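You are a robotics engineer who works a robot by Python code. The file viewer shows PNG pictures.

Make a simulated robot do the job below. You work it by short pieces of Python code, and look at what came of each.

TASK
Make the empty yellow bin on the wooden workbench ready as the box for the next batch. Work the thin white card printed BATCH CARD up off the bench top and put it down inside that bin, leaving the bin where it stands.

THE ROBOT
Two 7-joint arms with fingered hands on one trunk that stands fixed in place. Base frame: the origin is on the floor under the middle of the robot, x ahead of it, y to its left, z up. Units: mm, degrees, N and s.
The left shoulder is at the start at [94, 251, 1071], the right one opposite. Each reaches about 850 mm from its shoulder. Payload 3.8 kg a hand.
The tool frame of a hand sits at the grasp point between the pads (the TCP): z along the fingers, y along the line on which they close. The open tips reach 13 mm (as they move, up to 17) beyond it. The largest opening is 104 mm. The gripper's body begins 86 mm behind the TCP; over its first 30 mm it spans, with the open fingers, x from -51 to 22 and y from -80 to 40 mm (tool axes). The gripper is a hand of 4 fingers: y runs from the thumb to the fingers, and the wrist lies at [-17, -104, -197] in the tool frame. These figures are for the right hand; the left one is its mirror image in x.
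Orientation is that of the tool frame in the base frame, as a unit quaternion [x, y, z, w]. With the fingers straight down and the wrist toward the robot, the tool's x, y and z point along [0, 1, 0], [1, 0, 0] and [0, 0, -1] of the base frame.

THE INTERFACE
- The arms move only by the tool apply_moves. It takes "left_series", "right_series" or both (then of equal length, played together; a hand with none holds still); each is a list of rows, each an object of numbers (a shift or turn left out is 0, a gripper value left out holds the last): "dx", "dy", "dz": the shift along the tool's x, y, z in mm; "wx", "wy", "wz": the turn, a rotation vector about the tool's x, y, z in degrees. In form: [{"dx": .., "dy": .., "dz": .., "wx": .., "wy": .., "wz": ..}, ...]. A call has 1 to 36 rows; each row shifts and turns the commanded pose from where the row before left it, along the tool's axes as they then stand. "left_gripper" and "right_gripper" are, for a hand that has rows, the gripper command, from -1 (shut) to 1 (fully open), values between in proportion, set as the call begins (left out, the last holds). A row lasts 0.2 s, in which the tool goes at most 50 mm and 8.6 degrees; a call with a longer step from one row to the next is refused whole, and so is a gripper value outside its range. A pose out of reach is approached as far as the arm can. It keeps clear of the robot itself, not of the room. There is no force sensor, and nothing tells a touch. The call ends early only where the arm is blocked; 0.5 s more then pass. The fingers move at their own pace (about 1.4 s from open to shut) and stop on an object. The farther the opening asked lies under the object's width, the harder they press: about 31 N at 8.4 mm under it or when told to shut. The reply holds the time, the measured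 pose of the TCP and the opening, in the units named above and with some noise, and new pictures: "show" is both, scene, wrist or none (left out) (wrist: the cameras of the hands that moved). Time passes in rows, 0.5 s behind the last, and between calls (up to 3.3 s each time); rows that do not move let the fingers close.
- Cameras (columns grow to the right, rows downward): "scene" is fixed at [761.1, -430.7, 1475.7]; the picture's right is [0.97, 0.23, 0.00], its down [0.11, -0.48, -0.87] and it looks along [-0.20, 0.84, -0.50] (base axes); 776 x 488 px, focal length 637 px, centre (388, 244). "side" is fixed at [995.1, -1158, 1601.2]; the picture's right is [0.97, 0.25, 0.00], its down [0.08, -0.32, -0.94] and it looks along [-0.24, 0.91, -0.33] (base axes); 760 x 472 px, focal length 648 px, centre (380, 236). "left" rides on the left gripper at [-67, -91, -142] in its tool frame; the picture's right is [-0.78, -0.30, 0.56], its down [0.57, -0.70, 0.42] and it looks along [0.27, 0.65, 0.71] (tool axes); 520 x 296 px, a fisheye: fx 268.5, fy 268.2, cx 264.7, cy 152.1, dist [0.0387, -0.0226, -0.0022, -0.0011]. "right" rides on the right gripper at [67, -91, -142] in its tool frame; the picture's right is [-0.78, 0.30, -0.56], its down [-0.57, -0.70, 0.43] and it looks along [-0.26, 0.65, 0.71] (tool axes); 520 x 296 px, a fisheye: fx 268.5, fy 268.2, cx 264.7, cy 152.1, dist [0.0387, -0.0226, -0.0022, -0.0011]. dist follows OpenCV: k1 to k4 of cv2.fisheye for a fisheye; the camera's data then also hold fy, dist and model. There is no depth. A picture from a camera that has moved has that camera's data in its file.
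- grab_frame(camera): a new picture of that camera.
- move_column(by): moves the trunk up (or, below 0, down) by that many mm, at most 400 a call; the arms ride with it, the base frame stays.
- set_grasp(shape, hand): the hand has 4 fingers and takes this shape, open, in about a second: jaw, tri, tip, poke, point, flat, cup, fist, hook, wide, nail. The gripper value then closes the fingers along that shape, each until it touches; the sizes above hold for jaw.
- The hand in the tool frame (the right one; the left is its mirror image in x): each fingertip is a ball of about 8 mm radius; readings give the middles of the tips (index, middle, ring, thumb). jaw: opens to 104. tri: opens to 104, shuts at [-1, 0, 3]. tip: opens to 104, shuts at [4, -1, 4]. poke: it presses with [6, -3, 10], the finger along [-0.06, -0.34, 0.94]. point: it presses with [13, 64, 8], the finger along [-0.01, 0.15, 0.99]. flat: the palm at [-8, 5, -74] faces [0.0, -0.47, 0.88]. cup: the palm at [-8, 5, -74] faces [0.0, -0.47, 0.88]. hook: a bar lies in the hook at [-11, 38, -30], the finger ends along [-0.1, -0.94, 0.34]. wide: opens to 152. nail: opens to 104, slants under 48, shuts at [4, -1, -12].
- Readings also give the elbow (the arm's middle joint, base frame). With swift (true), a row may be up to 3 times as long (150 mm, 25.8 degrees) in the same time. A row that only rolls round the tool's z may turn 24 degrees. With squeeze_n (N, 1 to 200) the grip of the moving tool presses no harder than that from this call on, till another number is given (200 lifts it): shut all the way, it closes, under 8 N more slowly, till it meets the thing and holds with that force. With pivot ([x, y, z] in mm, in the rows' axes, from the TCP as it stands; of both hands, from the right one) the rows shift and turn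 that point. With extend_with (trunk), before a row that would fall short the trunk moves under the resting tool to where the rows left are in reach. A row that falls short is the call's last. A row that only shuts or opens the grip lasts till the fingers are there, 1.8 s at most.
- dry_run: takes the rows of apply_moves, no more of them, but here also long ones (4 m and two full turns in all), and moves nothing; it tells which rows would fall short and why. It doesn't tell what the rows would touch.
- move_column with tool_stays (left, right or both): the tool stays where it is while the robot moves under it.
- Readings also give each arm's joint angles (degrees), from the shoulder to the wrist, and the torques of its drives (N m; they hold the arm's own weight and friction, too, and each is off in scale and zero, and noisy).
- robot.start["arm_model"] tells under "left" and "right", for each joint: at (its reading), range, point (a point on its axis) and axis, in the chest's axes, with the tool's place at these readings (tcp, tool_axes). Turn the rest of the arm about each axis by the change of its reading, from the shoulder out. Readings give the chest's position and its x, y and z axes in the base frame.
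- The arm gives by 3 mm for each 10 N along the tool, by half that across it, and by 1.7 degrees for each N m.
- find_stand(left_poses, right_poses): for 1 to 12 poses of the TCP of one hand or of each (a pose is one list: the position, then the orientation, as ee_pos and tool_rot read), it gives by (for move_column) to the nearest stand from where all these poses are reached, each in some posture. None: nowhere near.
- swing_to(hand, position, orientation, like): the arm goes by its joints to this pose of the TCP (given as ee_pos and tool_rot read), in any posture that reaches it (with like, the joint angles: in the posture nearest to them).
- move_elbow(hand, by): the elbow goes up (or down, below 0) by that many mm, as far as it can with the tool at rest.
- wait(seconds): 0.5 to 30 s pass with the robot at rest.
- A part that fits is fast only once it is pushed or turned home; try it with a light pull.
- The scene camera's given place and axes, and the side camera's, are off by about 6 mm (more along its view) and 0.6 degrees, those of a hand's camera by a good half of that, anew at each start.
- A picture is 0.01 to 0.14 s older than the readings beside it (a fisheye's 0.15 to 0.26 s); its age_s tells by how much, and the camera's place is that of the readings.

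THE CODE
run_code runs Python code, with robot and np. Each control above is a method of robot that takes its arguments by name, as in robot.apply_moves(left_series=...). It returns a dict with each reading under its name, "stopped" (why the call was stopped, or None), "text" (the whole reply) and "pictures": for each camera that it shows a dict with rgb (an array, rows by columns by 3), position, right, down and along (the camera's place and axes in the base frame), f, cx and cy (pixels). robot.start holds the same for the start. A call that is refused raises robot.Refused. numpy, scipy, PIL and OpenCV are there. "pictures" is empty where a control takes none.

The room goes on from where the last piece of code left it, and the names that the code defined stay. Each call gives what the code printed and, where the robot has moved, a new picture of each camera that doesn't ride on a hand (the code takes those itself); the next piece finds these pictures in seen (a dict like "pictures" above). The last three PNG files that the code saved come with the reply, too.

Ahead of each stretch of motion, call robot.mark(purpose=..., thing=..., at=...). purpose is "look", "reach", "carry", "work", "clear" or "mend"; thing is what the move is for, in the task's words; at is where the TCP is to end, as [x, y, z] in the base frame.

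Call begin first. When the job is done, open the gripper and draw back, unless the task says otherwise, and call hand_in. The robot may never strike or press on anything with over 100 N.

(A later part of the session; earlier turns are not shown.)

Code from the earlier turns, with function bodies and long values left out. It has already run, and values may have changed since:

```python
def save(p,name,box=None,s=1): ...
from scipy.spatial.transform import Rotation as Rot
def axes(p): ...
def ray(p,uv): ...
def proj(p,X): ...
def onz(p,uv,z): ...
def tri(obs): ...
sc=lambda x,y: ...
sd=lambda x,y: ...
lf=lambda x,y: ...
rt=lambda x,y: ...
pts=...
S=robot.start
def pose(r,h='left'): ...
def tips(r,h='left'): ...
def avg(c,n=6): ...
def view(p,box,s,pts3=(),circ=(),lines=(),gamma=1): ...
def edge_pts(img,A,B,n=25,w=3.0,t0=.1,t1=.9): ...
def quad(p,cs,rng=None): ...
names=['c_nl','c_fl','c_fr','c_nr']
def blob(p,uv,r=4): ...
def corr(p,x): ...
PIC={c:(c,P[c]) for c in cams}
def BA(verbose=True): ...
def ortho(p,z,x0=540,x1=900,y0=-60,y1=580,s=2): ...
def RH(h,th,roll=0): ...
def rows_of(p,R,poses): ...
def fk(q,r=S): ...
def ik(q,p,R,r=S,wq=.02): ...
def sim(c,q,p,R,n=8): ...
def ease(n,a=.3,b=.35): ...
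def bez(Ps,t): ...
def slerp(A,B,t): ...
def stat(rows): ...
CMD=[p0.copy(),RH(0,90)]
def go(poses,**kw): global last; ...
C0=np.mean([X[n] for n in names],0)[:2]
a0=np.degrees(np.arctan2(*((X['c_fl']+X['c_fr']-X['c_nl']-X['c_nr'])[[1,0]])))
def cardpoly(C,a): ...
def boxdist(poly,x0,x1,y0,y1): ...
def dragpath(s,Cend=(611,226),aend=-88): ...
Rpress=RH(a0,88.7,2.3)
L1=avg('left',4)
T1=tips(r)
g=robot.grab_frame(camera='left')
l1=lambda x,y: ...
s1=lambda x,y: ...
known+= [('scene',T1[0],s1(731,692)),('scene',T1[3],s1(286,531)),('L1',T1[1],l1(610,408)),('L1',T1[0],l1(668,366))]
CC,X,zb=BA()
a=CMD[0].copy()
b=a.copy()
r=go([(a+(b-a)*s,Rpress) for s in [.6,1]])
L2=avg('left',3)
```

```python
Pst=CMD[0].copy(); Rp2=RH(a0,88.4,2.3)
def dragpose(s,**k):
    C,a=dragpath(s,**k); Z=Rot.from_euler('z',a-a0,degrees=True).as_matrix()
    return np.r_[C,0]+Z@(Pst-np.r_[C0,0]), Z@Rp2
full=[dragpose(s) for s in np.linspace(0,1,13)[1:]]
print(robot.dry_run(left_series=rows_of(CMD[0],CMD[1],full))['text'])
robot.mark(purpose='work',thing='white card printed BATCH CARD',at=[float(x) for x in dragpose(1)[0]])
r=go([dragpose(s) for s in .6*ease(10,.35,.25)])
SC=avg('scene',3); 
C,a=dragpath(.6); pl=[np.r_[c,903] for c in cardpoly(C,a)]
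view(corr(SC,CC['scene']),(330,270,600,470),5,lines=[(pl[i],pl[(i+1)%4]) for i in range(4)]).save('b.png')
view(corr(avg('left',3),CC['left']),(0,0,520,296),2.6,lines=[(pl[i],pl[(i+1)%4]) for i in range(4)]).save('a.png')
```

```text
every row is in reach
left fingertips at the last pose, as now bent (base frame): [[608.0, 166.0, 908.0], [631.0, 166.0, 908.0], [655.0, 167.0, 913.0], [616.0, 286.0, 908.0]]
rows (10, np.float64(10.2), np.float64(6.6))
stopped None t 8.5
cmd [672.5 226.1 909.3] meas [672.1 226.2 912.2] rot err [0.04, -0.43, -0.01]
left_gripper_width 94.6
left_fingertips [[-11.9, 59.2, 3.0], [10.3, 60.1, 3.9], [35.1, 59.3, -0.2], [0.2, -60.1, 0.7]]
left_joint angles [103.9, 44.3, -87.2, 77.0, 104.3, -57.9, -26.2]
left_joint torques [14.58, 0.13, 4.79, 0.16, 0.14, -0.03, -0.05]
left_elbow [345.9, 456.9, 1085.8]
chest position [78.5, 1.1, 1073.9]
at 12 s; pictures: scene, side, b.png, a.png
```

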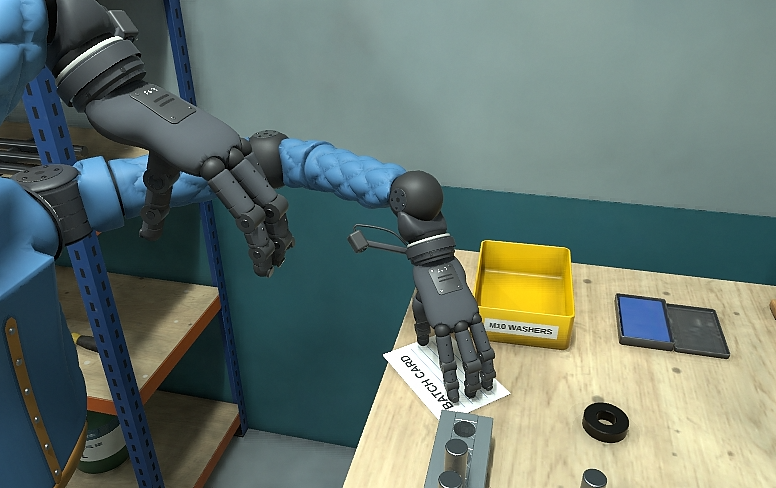

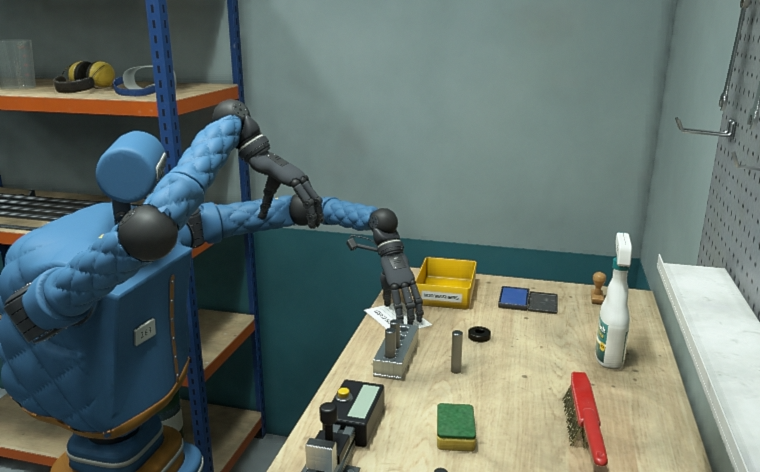

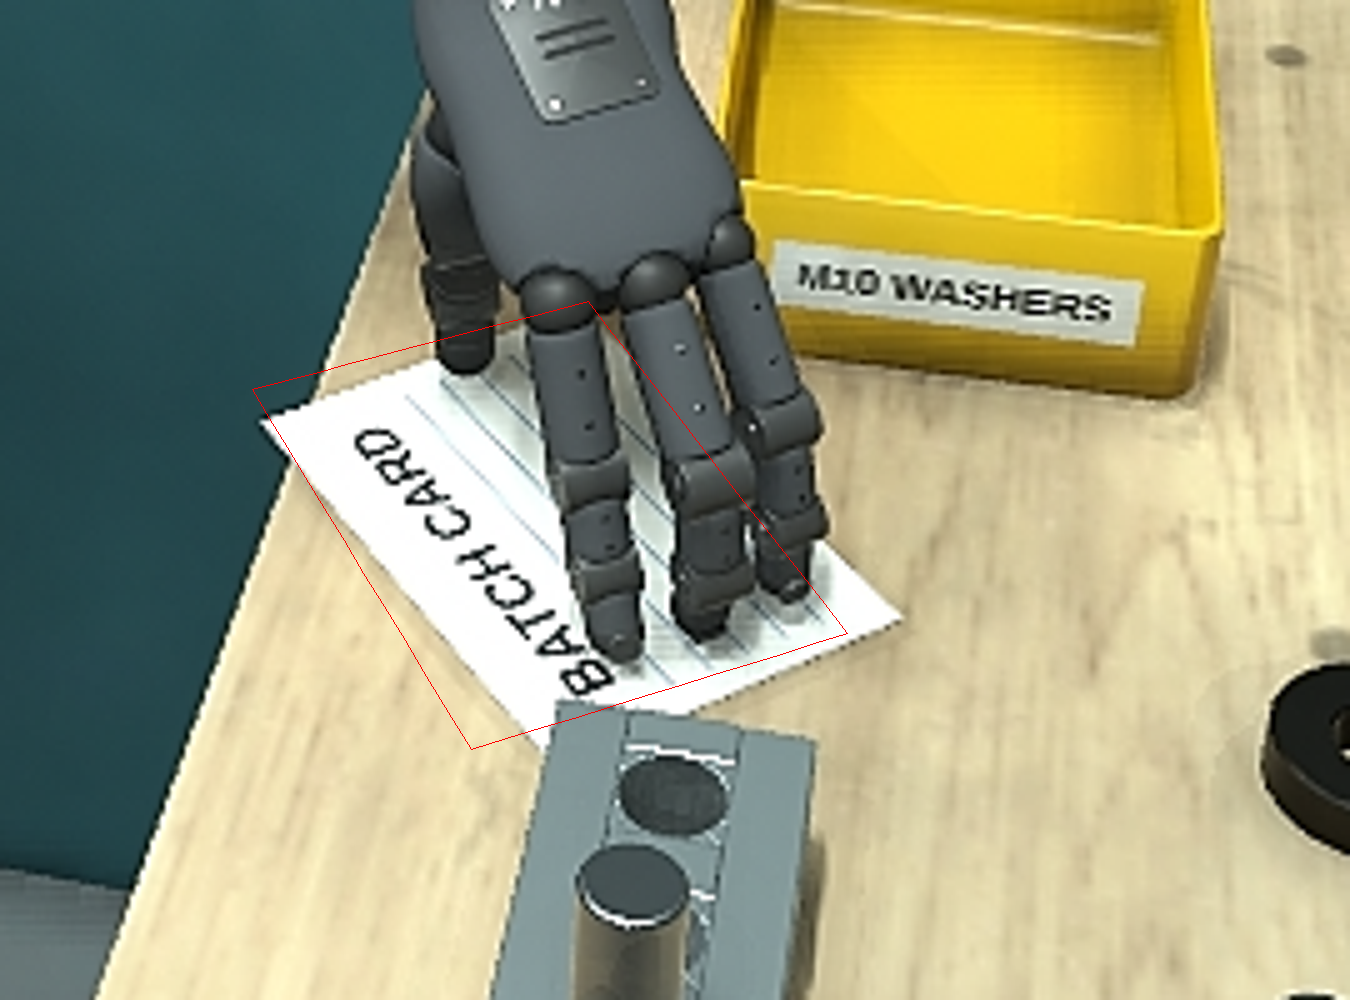

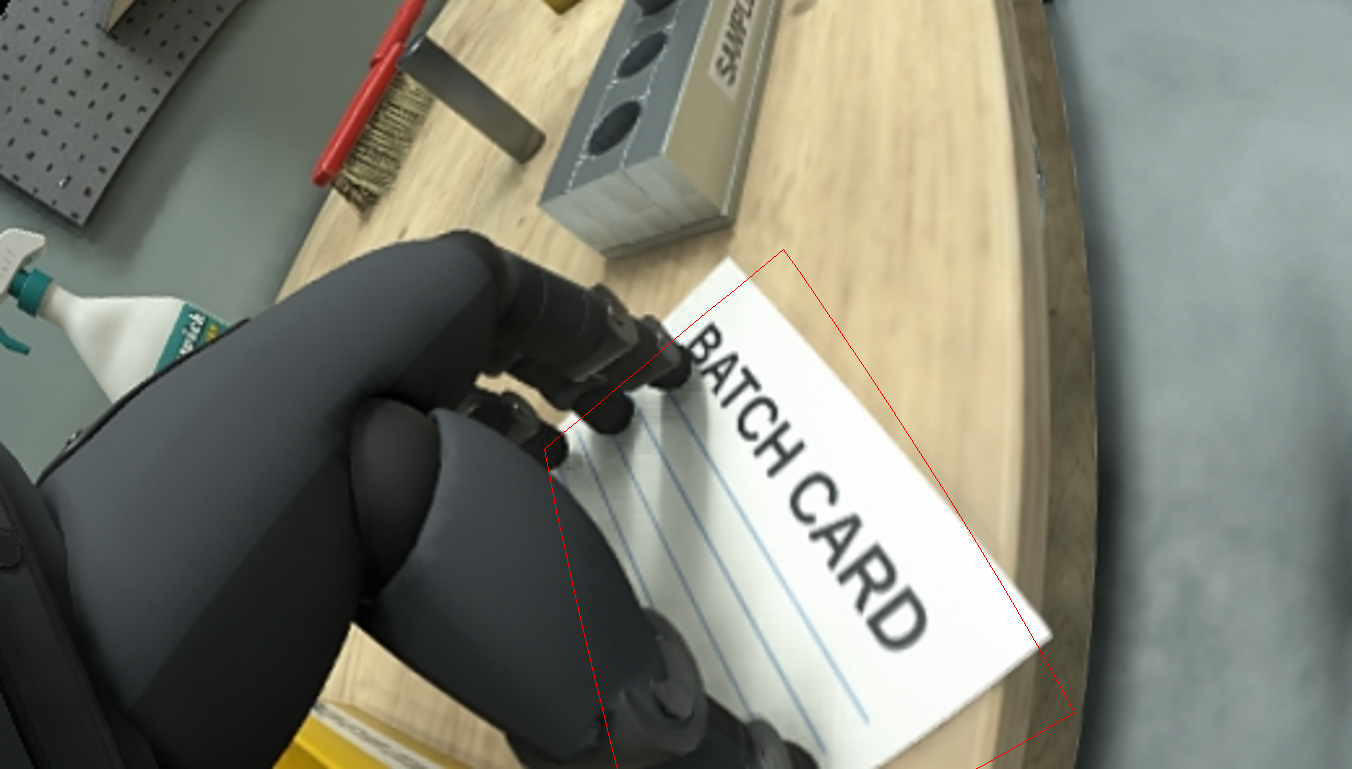

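```python
L3=avg('left',5); SC3=avg('scene',5)
qs=corr(SC3,CC['scene']); ql=corr(L3,CC['left'])
s2=lambda x,y:(330+x/5-.5,270+y/5-.5)
print('nr',onz(qs,s2(258,422),903),onz(ql,l1(1053,636),903))
print('fl',onz(qs,s2(903,617),903),'fr',onz(ql,l1(728,257),903))
print('thumb',onz(qs,s2(465,346),910.5),'index',onz(qs,s2(620,636),910.5),'mid',onz(qs,s2(703,612),910.5),'ring',onz(qs,s2(787,578),915))
print(tips(r))
ortho(qs,903,x0=540,x1=800,y0=80,y1=340,s=4).save('a.png'); ortho(ql,903,x0=540,x1=800,y0=80,y1=340,s=4).save('b.png')
view(qs,(370,290,530,430),8,circ=[(t,8) for t in tips(r)],gamma=.7).save('c.png')
```

```text
nr [585.3 237.4 903. ] [586.1 236.9 903. ]
fl [764.6 199.6 903. ] fr [687.3 128.2 903. ]
thumb [636.5 273.7 910.5] index [696.1 168.7 910.5] mid [715.3 181.9 910.5] ring [734.9 194.1 915. ]
[[696.7 171.  910.5]
 [715.4 183.1 910.7]
 [734.9 198.1 915.9]
 [637.6 275.4 909.6]]
at 19 s; pictures: a.png, b.png, c.png
```

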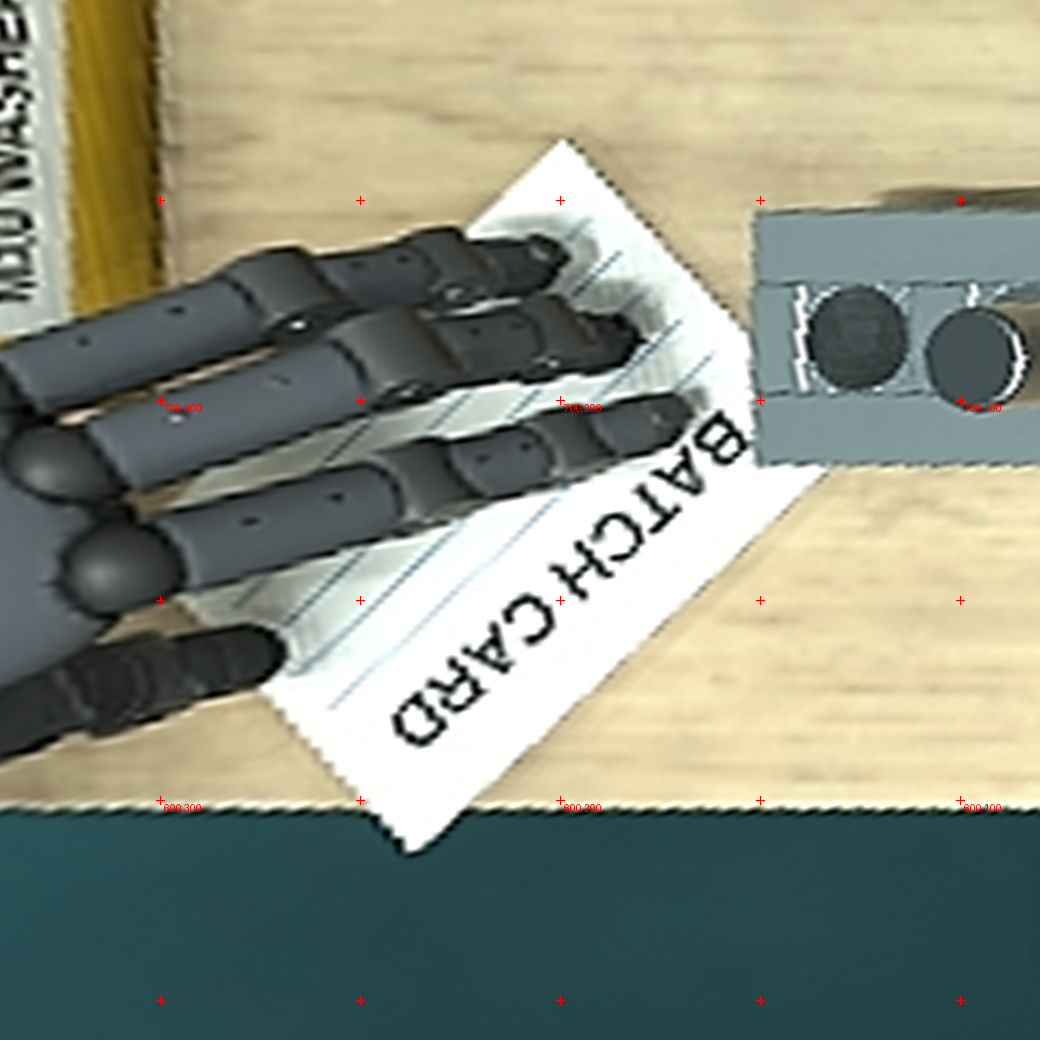

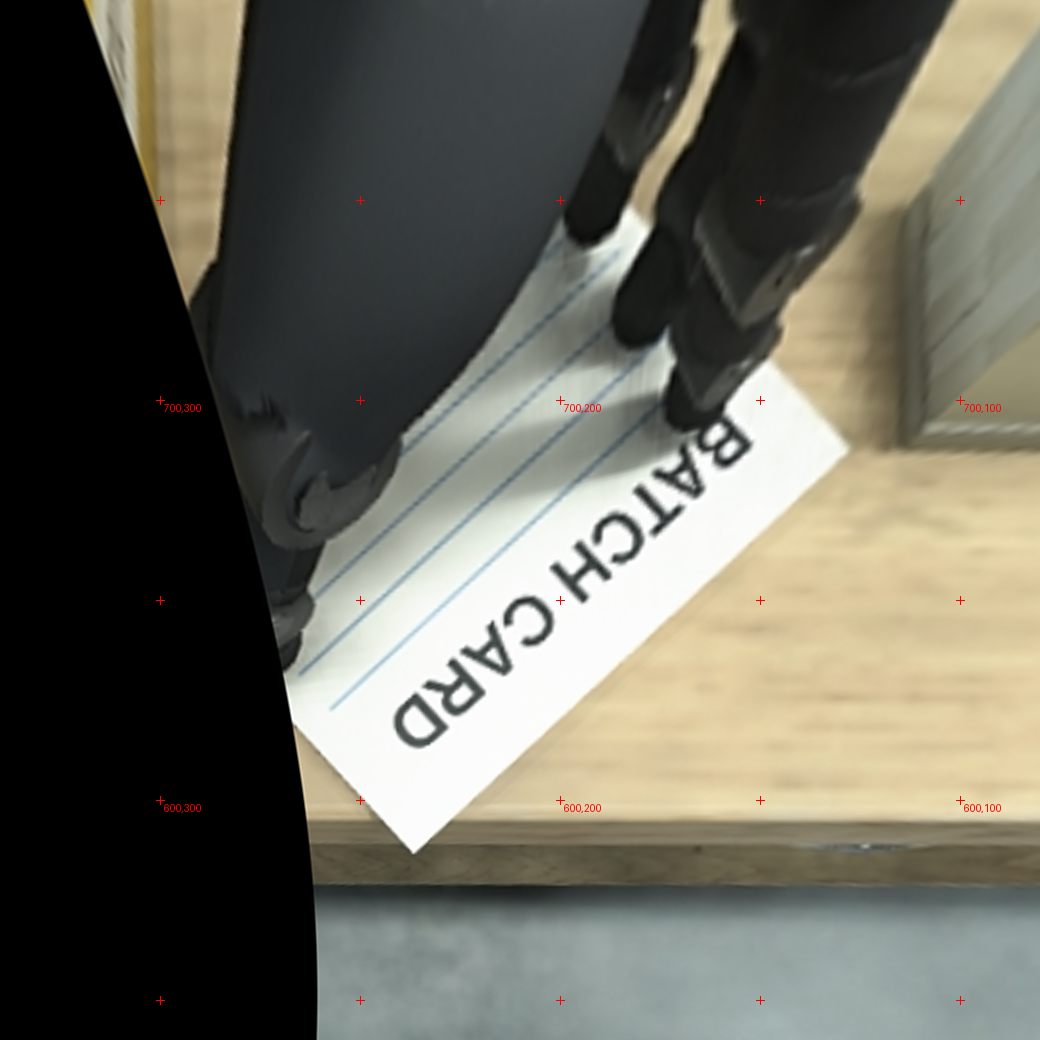

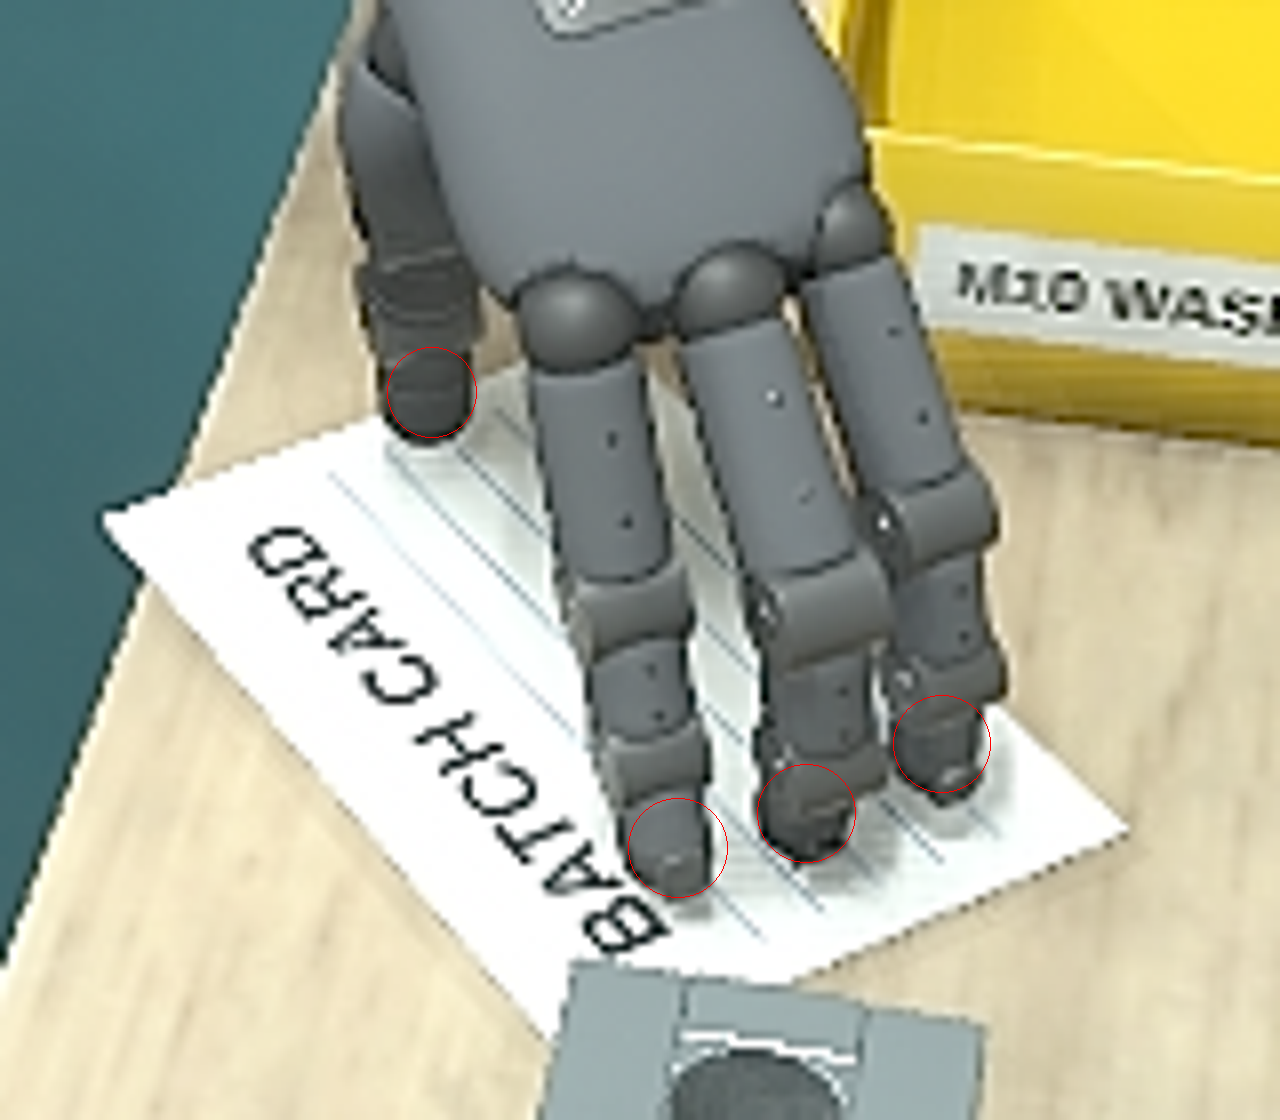

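```python
C1=np.array([675.2,218.4]); P1,R1=CMD[0].copy(),CMD[1].copy()
def drag2(s,Cend=(608,224),da=-39):
    C=C1+(np.array(Cend)-C1)*s; Z=Rot.from_euler('z',da*s,degrees=True).as_matrix()
    p=np.r_[C,0]+Z@(P1-np.r_[C1,0]); p[2]-=.7*min(1,s*6)
    return p,Z@R1
poses=[drag2(s) for s in ease(10,.3,.35)]
d=robot.dry_run(left_series=rows_of(CMD[0],CMD[1],poses)); print(d['text'])
assert 'every row is in reach' in d['text']
robot.mark(purpose='work',thing='white card printed BATCH CARD',at=[float(x) for x in poses[-1][0]])
r=go(poses); print(tips(r))
L4=avg('left',4); SC4=avg('scene',4)
qs=corr(SC4,CC['scene']); ql=corr(L4,CC['left'])
ortho(qs,903,x0=500,x1=760,y0=90,y1=350,s=4).save('a.png'); ortho(ql,903,x0=500,x1=760,y0=90,y1=350,s=4).save('b.png')
view(qs,(320,280,500,440),7).save('c.png')
```

```text
every row is in reach
left fingertips at the last pose, as now bent (base frame): [[594.0, 172.0, 908.0], [617.0, 169.0, 908.0], [641.0, 168.0, 913.0], [612.0, 288.0, 907.0]]
rows (10, np.float64(8.1), np.float64(5.1))
stopped None t 23.9
cmd [610.7 231.7 908.6] meas [610.5 229.9 910.9] rot err [0.18, -0.16, 0.13]
left_gripper_width 92.0
left_fingertips [[-11.9, 59.2, 3.0], [10.3, 60.1, 3.9], [35.1, 59.3, -0.2], [0.2, -55.7, 0.6]]
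left_joint angles [99.3, 43.3, -79.6, 71.8, 119.7, -79.9, -67.1]
left_joint torques [15.16, 0.09, 5.14, 0.13, 0.49, -0.06, 0.05]
left_elbow [346.8, 449.3, 1070.5]
chest position [79.5, -0.2, 1075.3]
[[595.1 171.5 908.9]
 [617.2 169.2 908.9]
 [641.8 168.6 914.1]
 [614.2 285.4 908.9]]
at 28 s; pictures: scene, side, a.png, b.png, c.png
```

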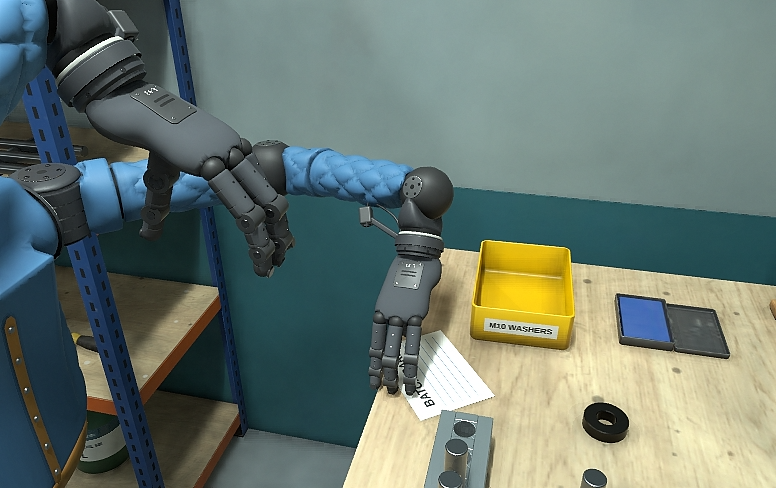

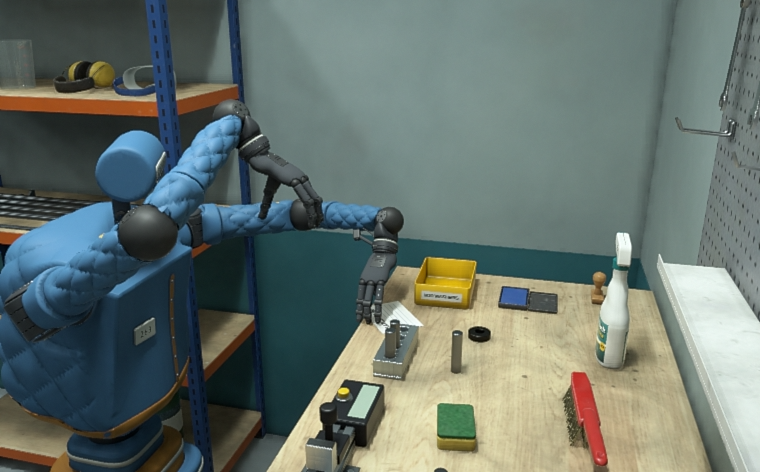

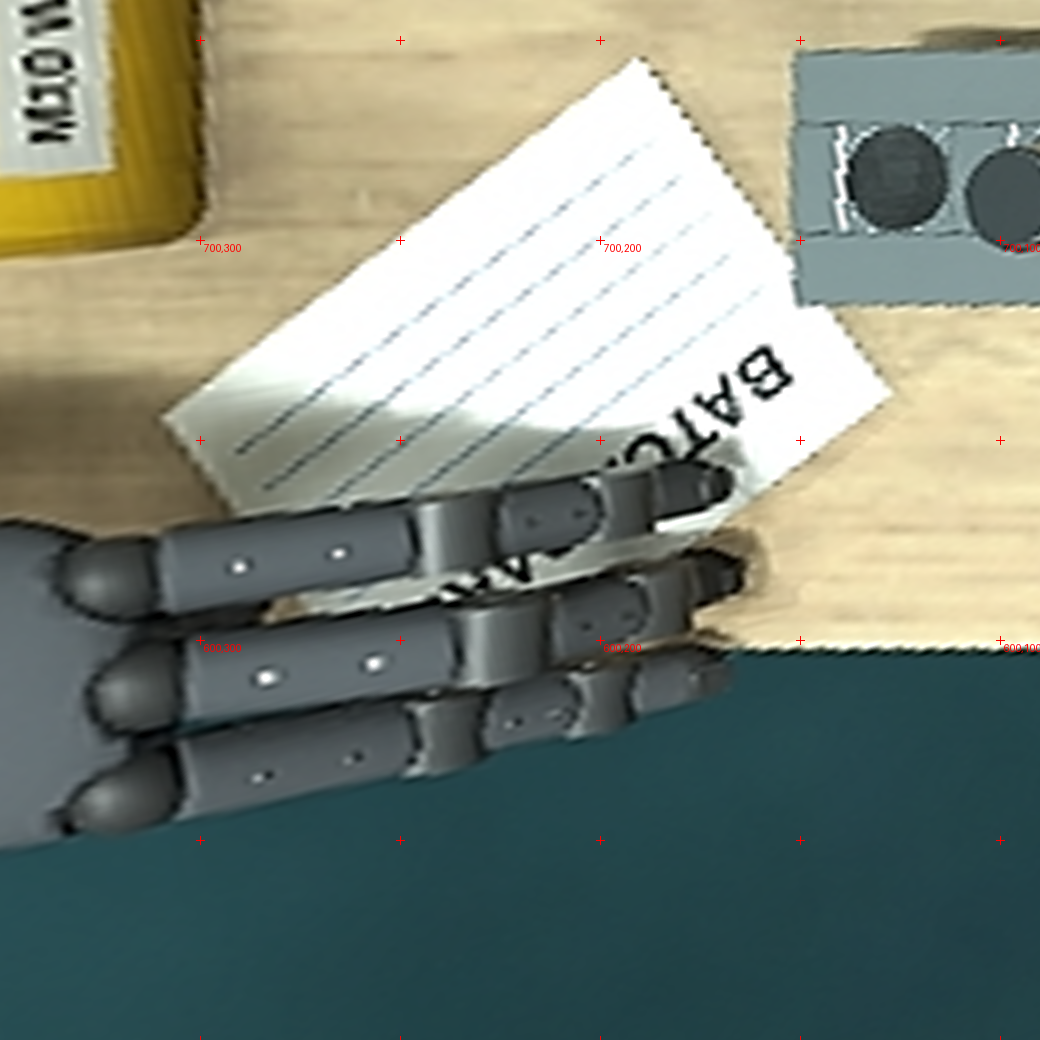

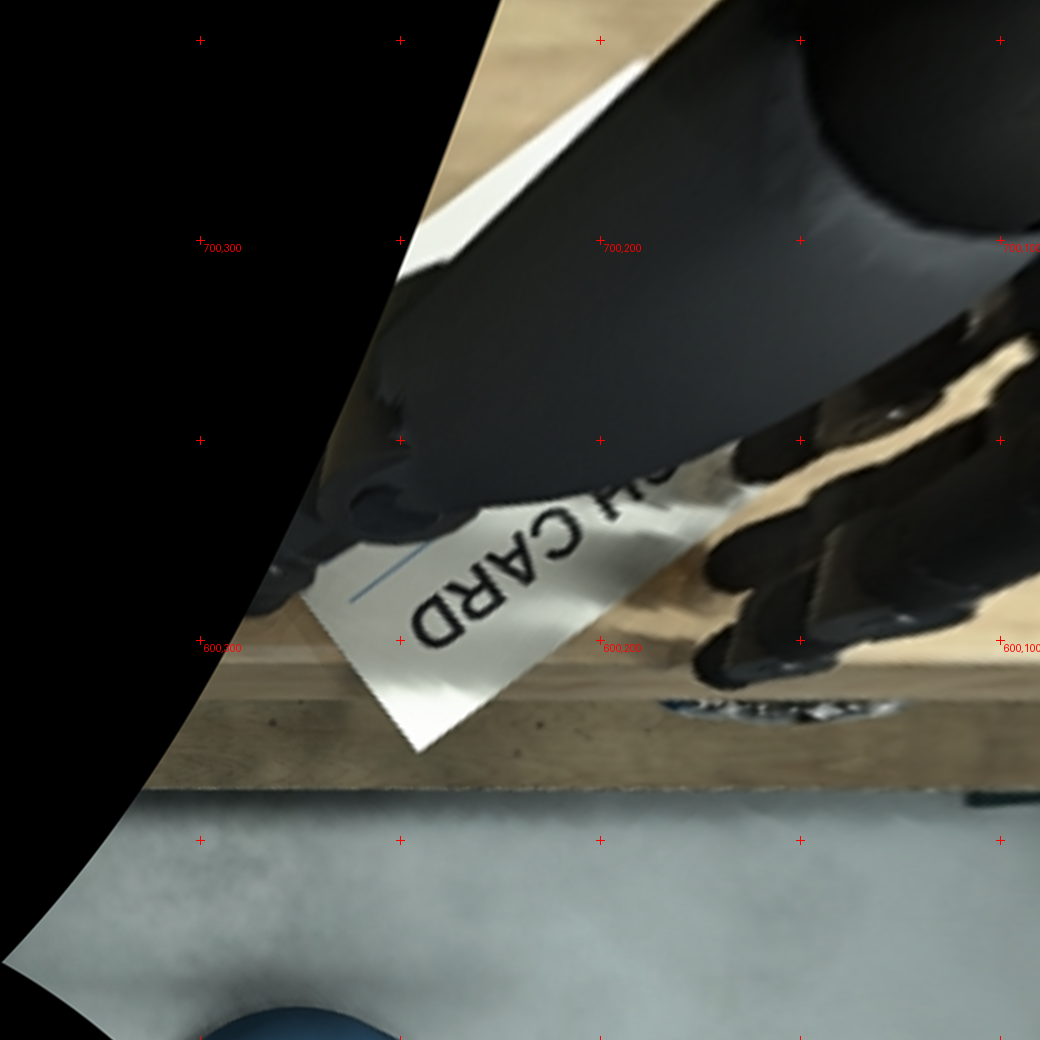

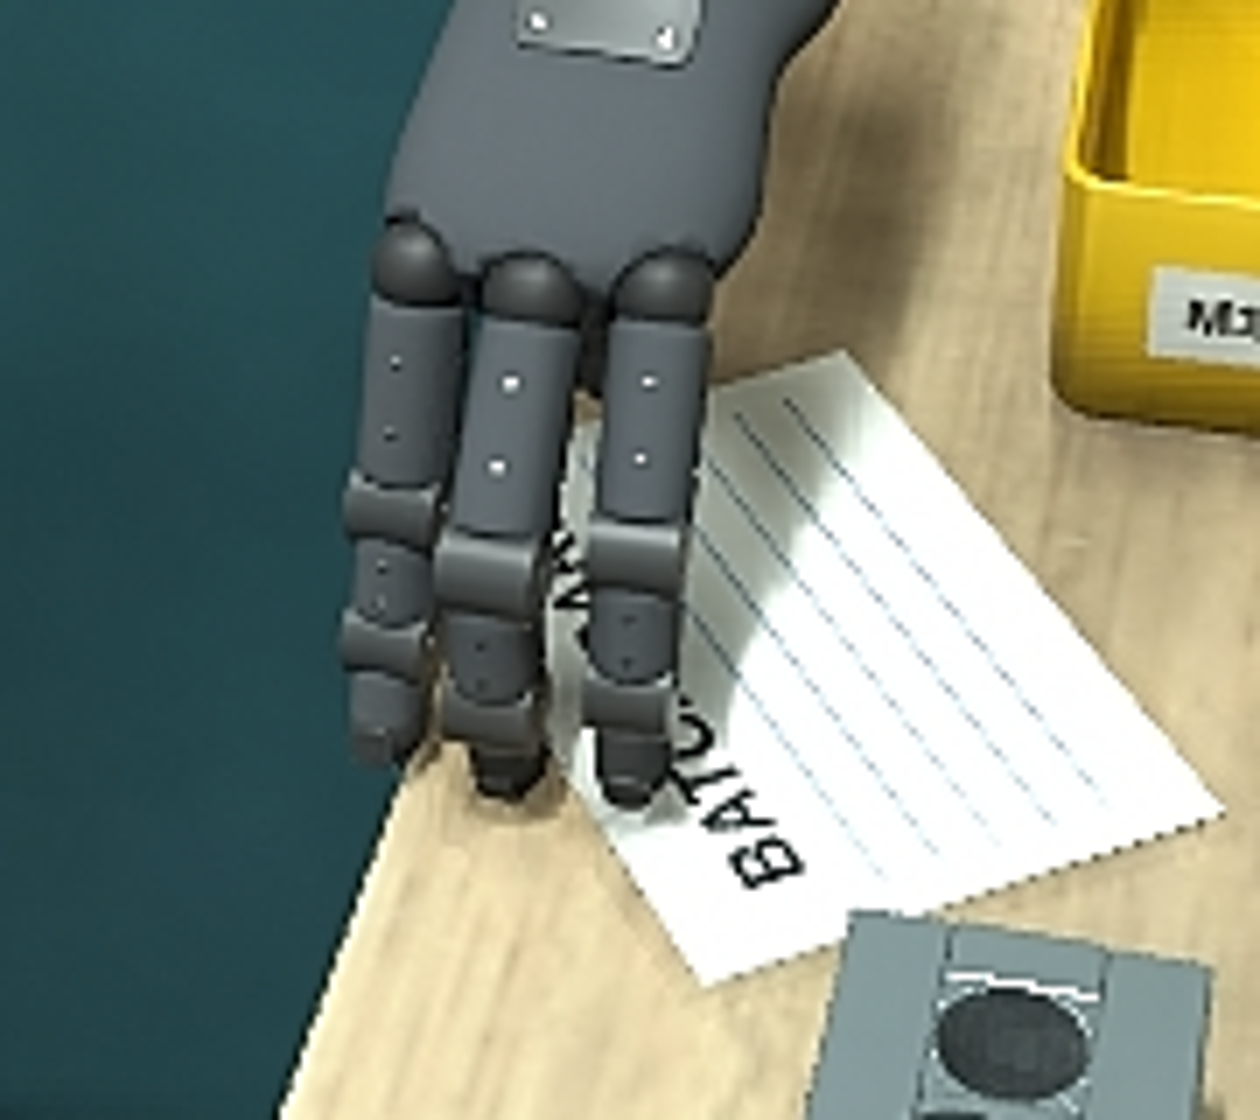

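```python
o=lambda px,py,x1=760,y1=350,s=4:np.array([x1-py/s,y1-px/s])
cc=np.array([o(162,417),o(640,56),o(893,392),o(418,752)]); C2=cc.mean(0); dd=cc[1]+cc[2]-cc[0]-cc[3]; a2=np.degrees(np.arctan2(dd[1],dd[0])); print(cc,C2,a2)
def handpts(w=104):
    g=w/2+8; P_=[]
    def cap(a,b,ra,rb,n=5,tag=''):
        for t in np.linspace(0,1,n): P_.append((np.array(a)+(np.array(b)-np.array(a))*t,ra+(rb-ra)*t,tag))
    cap([0,-g,2],[0,-(g*.5+22),-45],9,13,tag='thumb'); cap([0,-(g*.5+22),-45],[0,-38,-100],13,19,tag='thumb')
    for x,z in[(-11,3),(11,4),(34,0)]:
        cap([x,g,z],[x,g*.6+26,-45],8,11,tag='finger'); cap([x,g*.6+26,-45],[x,24,-85],11,13,tag='finger'); cap([x,24,-85],[8+x*.5,-45,-135],14,22,tag='palm')
    cap([14,-58,-148],[17,-104,-197],35,40,3,'wrist'); P_.append((np.array([-67,-91,-142.]),22,'cam'))
    return P_
def dbox(q,lo_,hi_): return np.linalg.norm(np.maximum(0,np.maximum(np.array(lo_)-q,q-np.array(hi_))))
def dcard(q,C,a,z=903):
    u=np.array([np.cos(np.radians(a)),np.sin(np.radians(a))]); v=np.array([-u[1],u[0]]); d=q[:2]-C
    return dbox(np.array([d@u,d@v,q[2]-z]),[-74,-52.5,0],[74,52.5,0])
def clear(p,R,w,C=None,a=None):
    out={}
    for x,rad,tag in handpts(w):
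        q=p+R@x
        ds={'bench':min(dbox(q,[595,-900,860],[1300,545,902]),dbox(q,[605,-900,800],[1300,545,865])),'block':dbox(q,[688,-60,900],[748,115,941]),'pins':dbox(q,[705,-45,900],[732,22,1000]),'bin':dbox(q,[693,298,900],[838,494,961])}
        if C is not None: ds['card']=dcard(q,C,a)
        for k,d in ds.items():
            kk=k+('_f' if tag=='finger' else ''); out[kk]=min(out.get(kk,999),round(d-rad))
    return {k:v for k,v in out.items() if v<40}
FT=np.array([10.3,60.1,3.9])
def sm(s,a,b): t=np.clip((s-a)/(b-a),0,1); return t*t*(3-2*t)
Pa,Ra=CMD[0].copy(),CMD[1].copy(); Fa=Pa+Ra@FT
Fb=np.array([666,214,922.])
def re1(s):
    h=-94.06+(12+94.06)*np.clip(np.interp(s,[0,.06,.85,1],[0,0,.96,1]),0,1)
    th=88.4+(50-88.4)*sm(s,.35,1.0); ro=2.3+(-3.3-2.3)*s
    R=RH(h,th,ro); F=bez([Fa,Fa+[0,0,90],[635,205,975],[650,212,965],Fb],s)
    return F-R@FT,R
for s in np.linspace(0,1,15):
    p,R=re1(s); print(round(s,2),p,'thumb',p+R@[0,-60,1],clear(p,R,104,C2,a2))
p,R=re1(1); print(clear(p-[0,0,14],R,104,C2,a2), (R@np.array(S['left_fingertips']).T).T)
poses=[re1(s) for s in ease(21,.15,.2)]; print(stat(rows_of(Pa,Ra,poses)))
rest=[(p-[0,0,14],R),(p-[50,0,14],RH(0,50,-3.3)),((520,215,895),RH(5,25)),((535,215,903),RH(8,5)),((570,220,903),RH(8,5)),((570,230,1000),RH(5,15)),((740,390,1060),RH(-10,45)),((775,395,970),RH(-10,50))]
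print(robot.dry_run(left_series=rows_of(Pa,Ra,poses+rest))['text'])
sim([re1(s) for s in (.3,.6,1)]+rest,np.array(r['left_joint angles']),Pa,Ra)
```

```text
[[655.8 309.5]
 [746.  190. ]
 [662.  126.8]
 [572.  245.5]] [658.9 217.9] -52.89037245807513
0.0 [611.1 231.7 908.6] thumb [615.4 291.5 905.9] {'bench': -6, 'card': 2, 'bench_f': -3, 'card_f': 1}
0.07 [610.1 232.5 931.1] thumb [612.8 292.4 928.5] {'bench': 16, 'card': 19, 'bench_f': 19, 'card_f': 19}
0.14 [601.9 233.  947.9] thumb [595.1 292.6 945.2] {'bench': 33, 'card': 39, 'bench_f': 36, 'card_f': 35}
0.21 [595.  233.2 959.7] thumb [578.7 290.8 957. ] {}
0.29 [589.4 232.6 967.4] thumb [564.  286.9 964.7] {}
0.36 [585.1 231.2 971.7] thumb [551.4 280.7 969.1] {}
0.43 [582.3 228.7 971.7] thumb [541.1 272.1 967.4] {}
0.5 [581.1 225.  967.2] thumb [533.8 261.1 959.1] {}
0.57 [581.9 220.  959.3] thumb [530.3 247.6 945.9] {}
0.64 [585. 214. 949.] thumb [531.3 232.4 929.5] {}
0.71 [590.6 207.3 937.2] thumb [537.1 216.4 911.6] {'card': 37}
0.79 [598.3 200.6 924.6] thumb [547.  201.  893.5] {'bench': 39, 'card': 39}
0.86 [607.3 194.9 911.8] thumb [559.3 188.1 876.4] {'bench': 26, 'bench_f': 33, 'card_f': 32}
0.93 [614.3 194.7 899.2] thumb [568.8 186.6 860.9] {'bench': 17, 'bench_f': 23, 'card_f': 22}
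1.0 [620.2 194.  886.8] thumb [575.9 184.5 847.5] {'bench': 14, 'bench_f': 12, 'card_f': 11}
{'bench': 19, 'card': 35, 'bench_f': -2, 'card_f': -3} [[ 48.3  -2.1  36.3]
 [ 45.8  20.   35.2]
 [ 38.3  44.   36.7]
 [-44.6  -9.3 -39.2]]
(21, np.float64(14.6), np.float64(8.4))
every row is in reach
left fingertips at the last pose, as now bent (base frame): [[818.0, 374.0, 1007.0], [823.0, 396.0, 1006.0], [825.0, 420.0, 1010.0], [731.0, 400.0, 934.0]]
[588.4 232.4 968.5] q [106.4  53.8 -81.3  91.4 109.5 -67.5 -26.7] e 0.0 elbow [ 305.4  492.8 1095.1] wrist [ 551.9  337.  1162.3]
[582.9 217.7 955.4] q [103.8  63.4 -83.9 118.5  66.  -53.3  39.4] e 0.0 elbow [ 263.4  524.7 1082.2] wrist [ 455.2  298.2 1119.9]
[620.2 194.  886.8] q [ 80.4  46.4 -86.3 124.   -5.5 -86.4  93.3] e 0.0 elbow [321.2 462.8 986.4] wrist [413.4 178.7 969.3]
[620.2 194.  872.8] q [ 78.4  46.1 -86.5 123.   -7.7 -85.7  94. ] e 0.0 elbow [319.  461.6 977.9] wrist [413.4 178.7 955.3]
[570.2 194.  872.8] q [ 76.5  57.3 -88.1 134.1 -10.7 -74.2  93.4] e 0.0 elbow [273.9 505.  989. ] wrist [364.8 222.  955.3]
[520. 215. 895.] q [ 63.7  56.3 -95.5 137.6 -53.5 -92.1  97.9] e 0.0 elbow [252.1 501.6 945.1] wrist [297.1 212.3 883.5]
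[535. 215. 903.] q [ 60.4  49.7 -97.3 122.3 -75.8 -97.4 104.1] e 0.0 elbow [264.6 476.8 917.6] wrist [329.8 203.1 816.1]
[570. 220. 903.] q [ 62.   48.8 -94.7 116.9 -72.5 -93.5 107.8] e 0.0 elbow [272.8 472.7 921. ] wrist [364.8 208.1 816.1]
[ 570.  230. 1000.] q [ 72.7  59.  -86.1 136.1 -47.7 -84.3  96.4] e 0.0 elbow [261.6 511.  981.9] wrist [352.5 227.8 950. ]
[ 740.  390. 1060.] q [ 118.9   65.5 -104.6   89.1   44.1  -15.9   53.8] e 0.3 elbow [ 247.5  531.1 1112.9] wrist [ 533.2  443.2 1124.9]
[775. 395. 970.] q [ 108.8   58.6 -104.8   77.4   42.    -9.6   55.1] e 0.0 elbow [ 284.4  510.1 1089. ] wrist [ 574.7  447.3 1053.5]
at 31 s; pictures: scene, side
```

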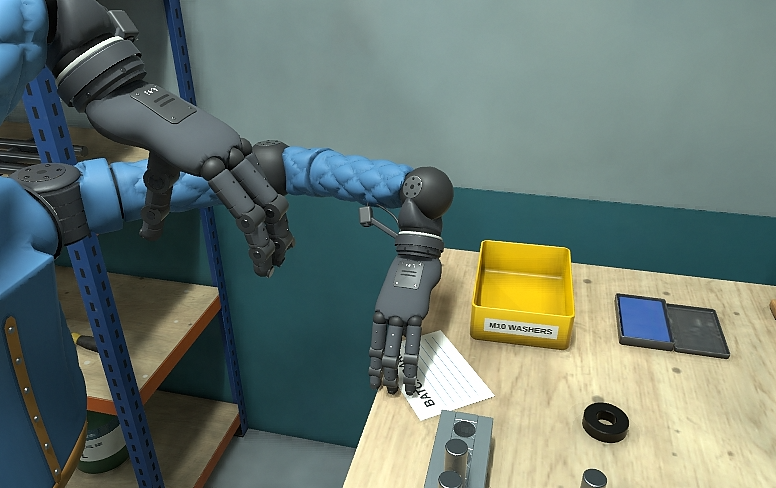

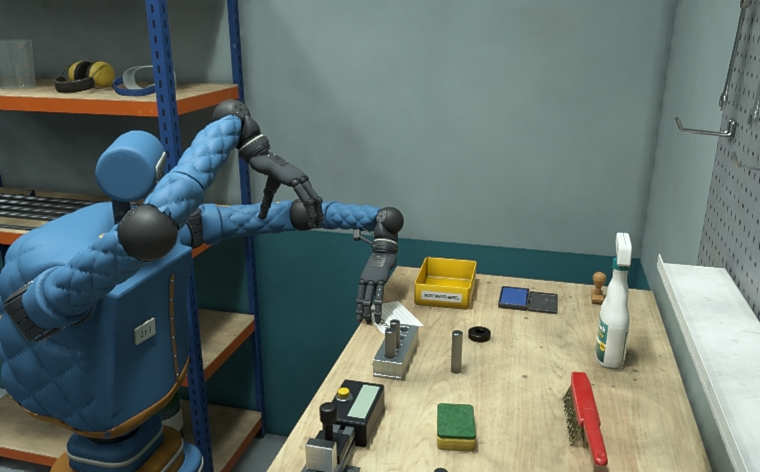

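```python
robot.mark(purpose='mend',thing='white card printed BATCH CARD',at=[float(x) for x in poses[-1][0]])
r=go(poses); print(tips(r))
L5=avg('left',4); SC5=avg('scene',4)
qs=corr(SC5,CC['scene']); ql=corr(L5,CC['left'])
pl=[np.r_[c,903] for c in cardpoly(C2,a2)]; ln=[(pl[i],pl[(i+1)%4]) for i in range(4)]
view(ql,(0,0,520,296),2.6,lines=ln,gamma=.8).save('a.png')
view(qs,(300,290,510,470),6,lines=ln,gamma=.7).save('b.png')
```

```text
rows (21, np.float64(14.6), np.float64(8.4))
stopped None t 36.0
cmd [620.2 194.  886.8] meas [619.4 193.9 884.9] rot err [0.15, -0.09, -0.03]
left_gripper_width 99.8
left_fingertips [[-11.9, 59.2, 3.0], [10.3, 60.1, 3.9], [35.1, 59.3, -0.2], [0.2, -60.0, 1.5]]
left_joint angles [88.4, 46.2, -95.7, 125.1, -3.6, -88.0, 99.2]
left_joint torques [13.97, 1.34, 6.82, 1.37, -1.16, 0.07, -0.01]
left_elbow [332.1, 464.2, 1017.0]
chest position [79.4, -0.1, 1075.2]
[[667.7 191.7 921.3]
 [665.1 213.8 920.2]
 [657.7 237.8 921.8]
 [575.4 184.8 845.1]]
at 36 s; pictures: scene, side, a.png, b.png
```

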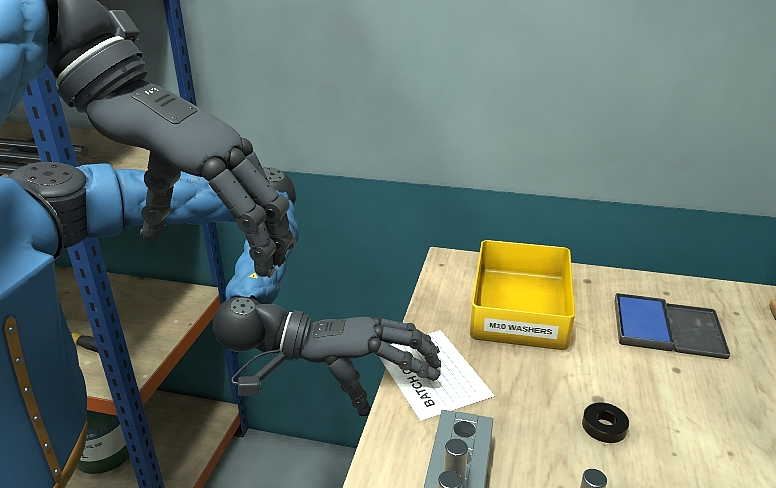

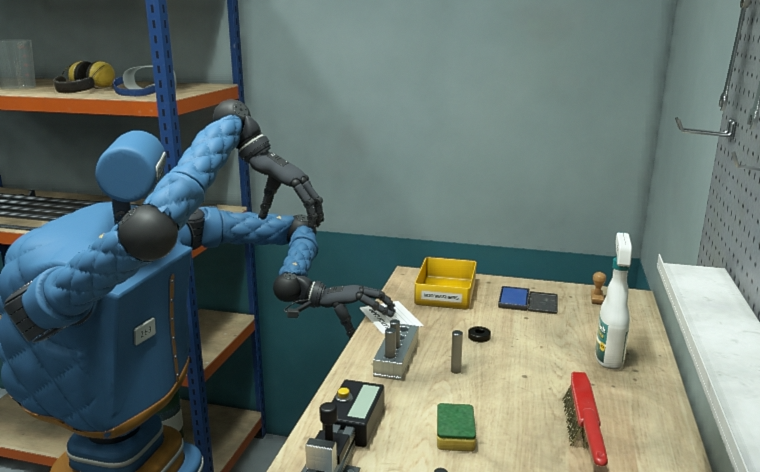

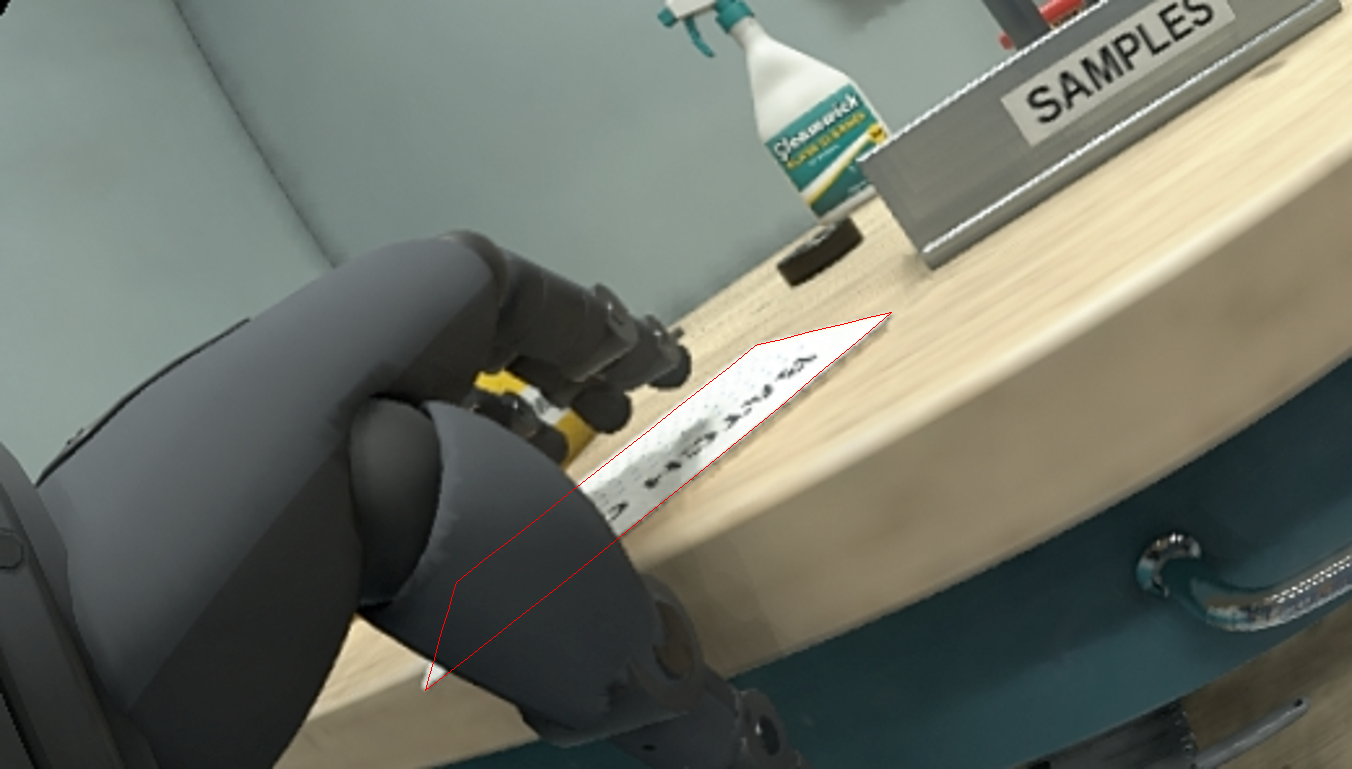

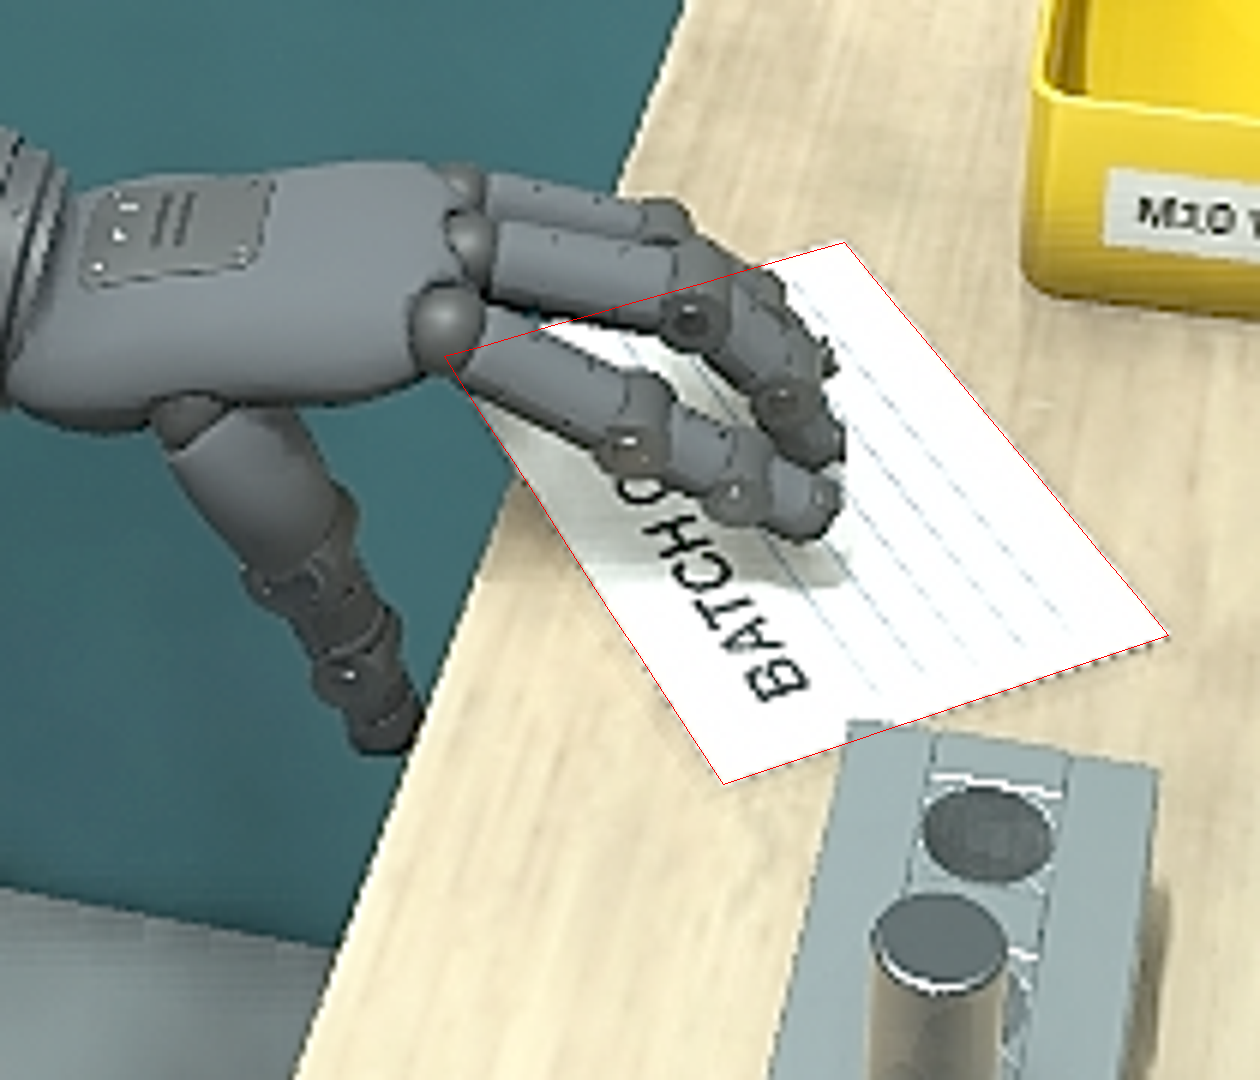

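```python
Pb,Rb=CMD[0].copy(),CMD[1].copy(); Pc=Pb+[0.5,0,-13]
def drag3(s,Cend=(613,220),da=-11):
    C=C2+(np.array(Cend)-C2)*s; Z=Rot.from_euler('z',da*s,degrees=True).as_matrix()
    return np.r_[C,0]+Z@(Pc-np.r_[C2,0]),Z@Rb
poses=[(Pb+(Pc-Pb)*s,Rb) for s in (.4,.8,.97,1)]+[drag3(s) for s in ease(8,.3,.35)]
d=robot.dry_run(left_series=rows_of(CMD[0],CMD[1],poses)); print(d['text'])
assert 'every row is in reach' in d['text']
robot.mark(purpose='work',thing='white card printed BATCH CARD',at=[float(x) for x in poses[-1][0]])
r=go(poses); print(tips(r))
L6=avg('left',3); SC6=avg('scene',4)
qs=corr(SC6,CC['scene']); ql=corr(L6,CC['left'])
pl=[np.r_[c,903] for c in cardpoly(np.array([613,220]),a2-11)]; ln=[(pl[i],pl[(i+1)%4]) for i in range(4)]
view(ql,(0,0,520,296),2.6,lines=ln,gamma=.8).save('a.png')
view(qs,(290,290,500,470),6,lines=ln,gamma=.8).save('b.png')
ortho(qs,903,x0=500,x1=760,y0=90,y1=350,s=4).save('c.png')
```

```text
every row is in reach
left fingertips at the last pose, as now bent (base frame): [[617.0, 191.0, 911.0], [618.0, 214.0, 910.0], [616.0, 238.0, 912.0], [524.0, 201.0, 835.0]]
rows (12, np.float64(8.3), np.float64(1.8))
stopped None t 38.9
cmd [570.9 203.8 873.8] meas [570.6 204.2 873.4] rot err [0.21, -0.2, 0.37]
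left_gripper_width 100.0
left_fingertips [[-11.9, 59.2, 3.0], [10.3, 60.1, 3.9], [35.1, 59.3, -0.2], [0.2, -60.0, 1.5]]
left_joint angles [87.9, 57.9, -100.5, 135.6, -10.3, -77.0, 99.9]
left_joint torques [10.77, 0.83, 5.22, 1.72, -0.65, -0.08, -0.03]
left_elbow [283.1, 509.8, 1021.2]
chest position [78.8, 0.9, 1073.0]
[[617.6 193.1 909.8]
 [619.1 215.3 908.8]
 [616.2 240.2 910.4]
 [525.8 203.4 833.5]]
at 39 s; pictures: scene, side, a.png, b.png, c.png
```

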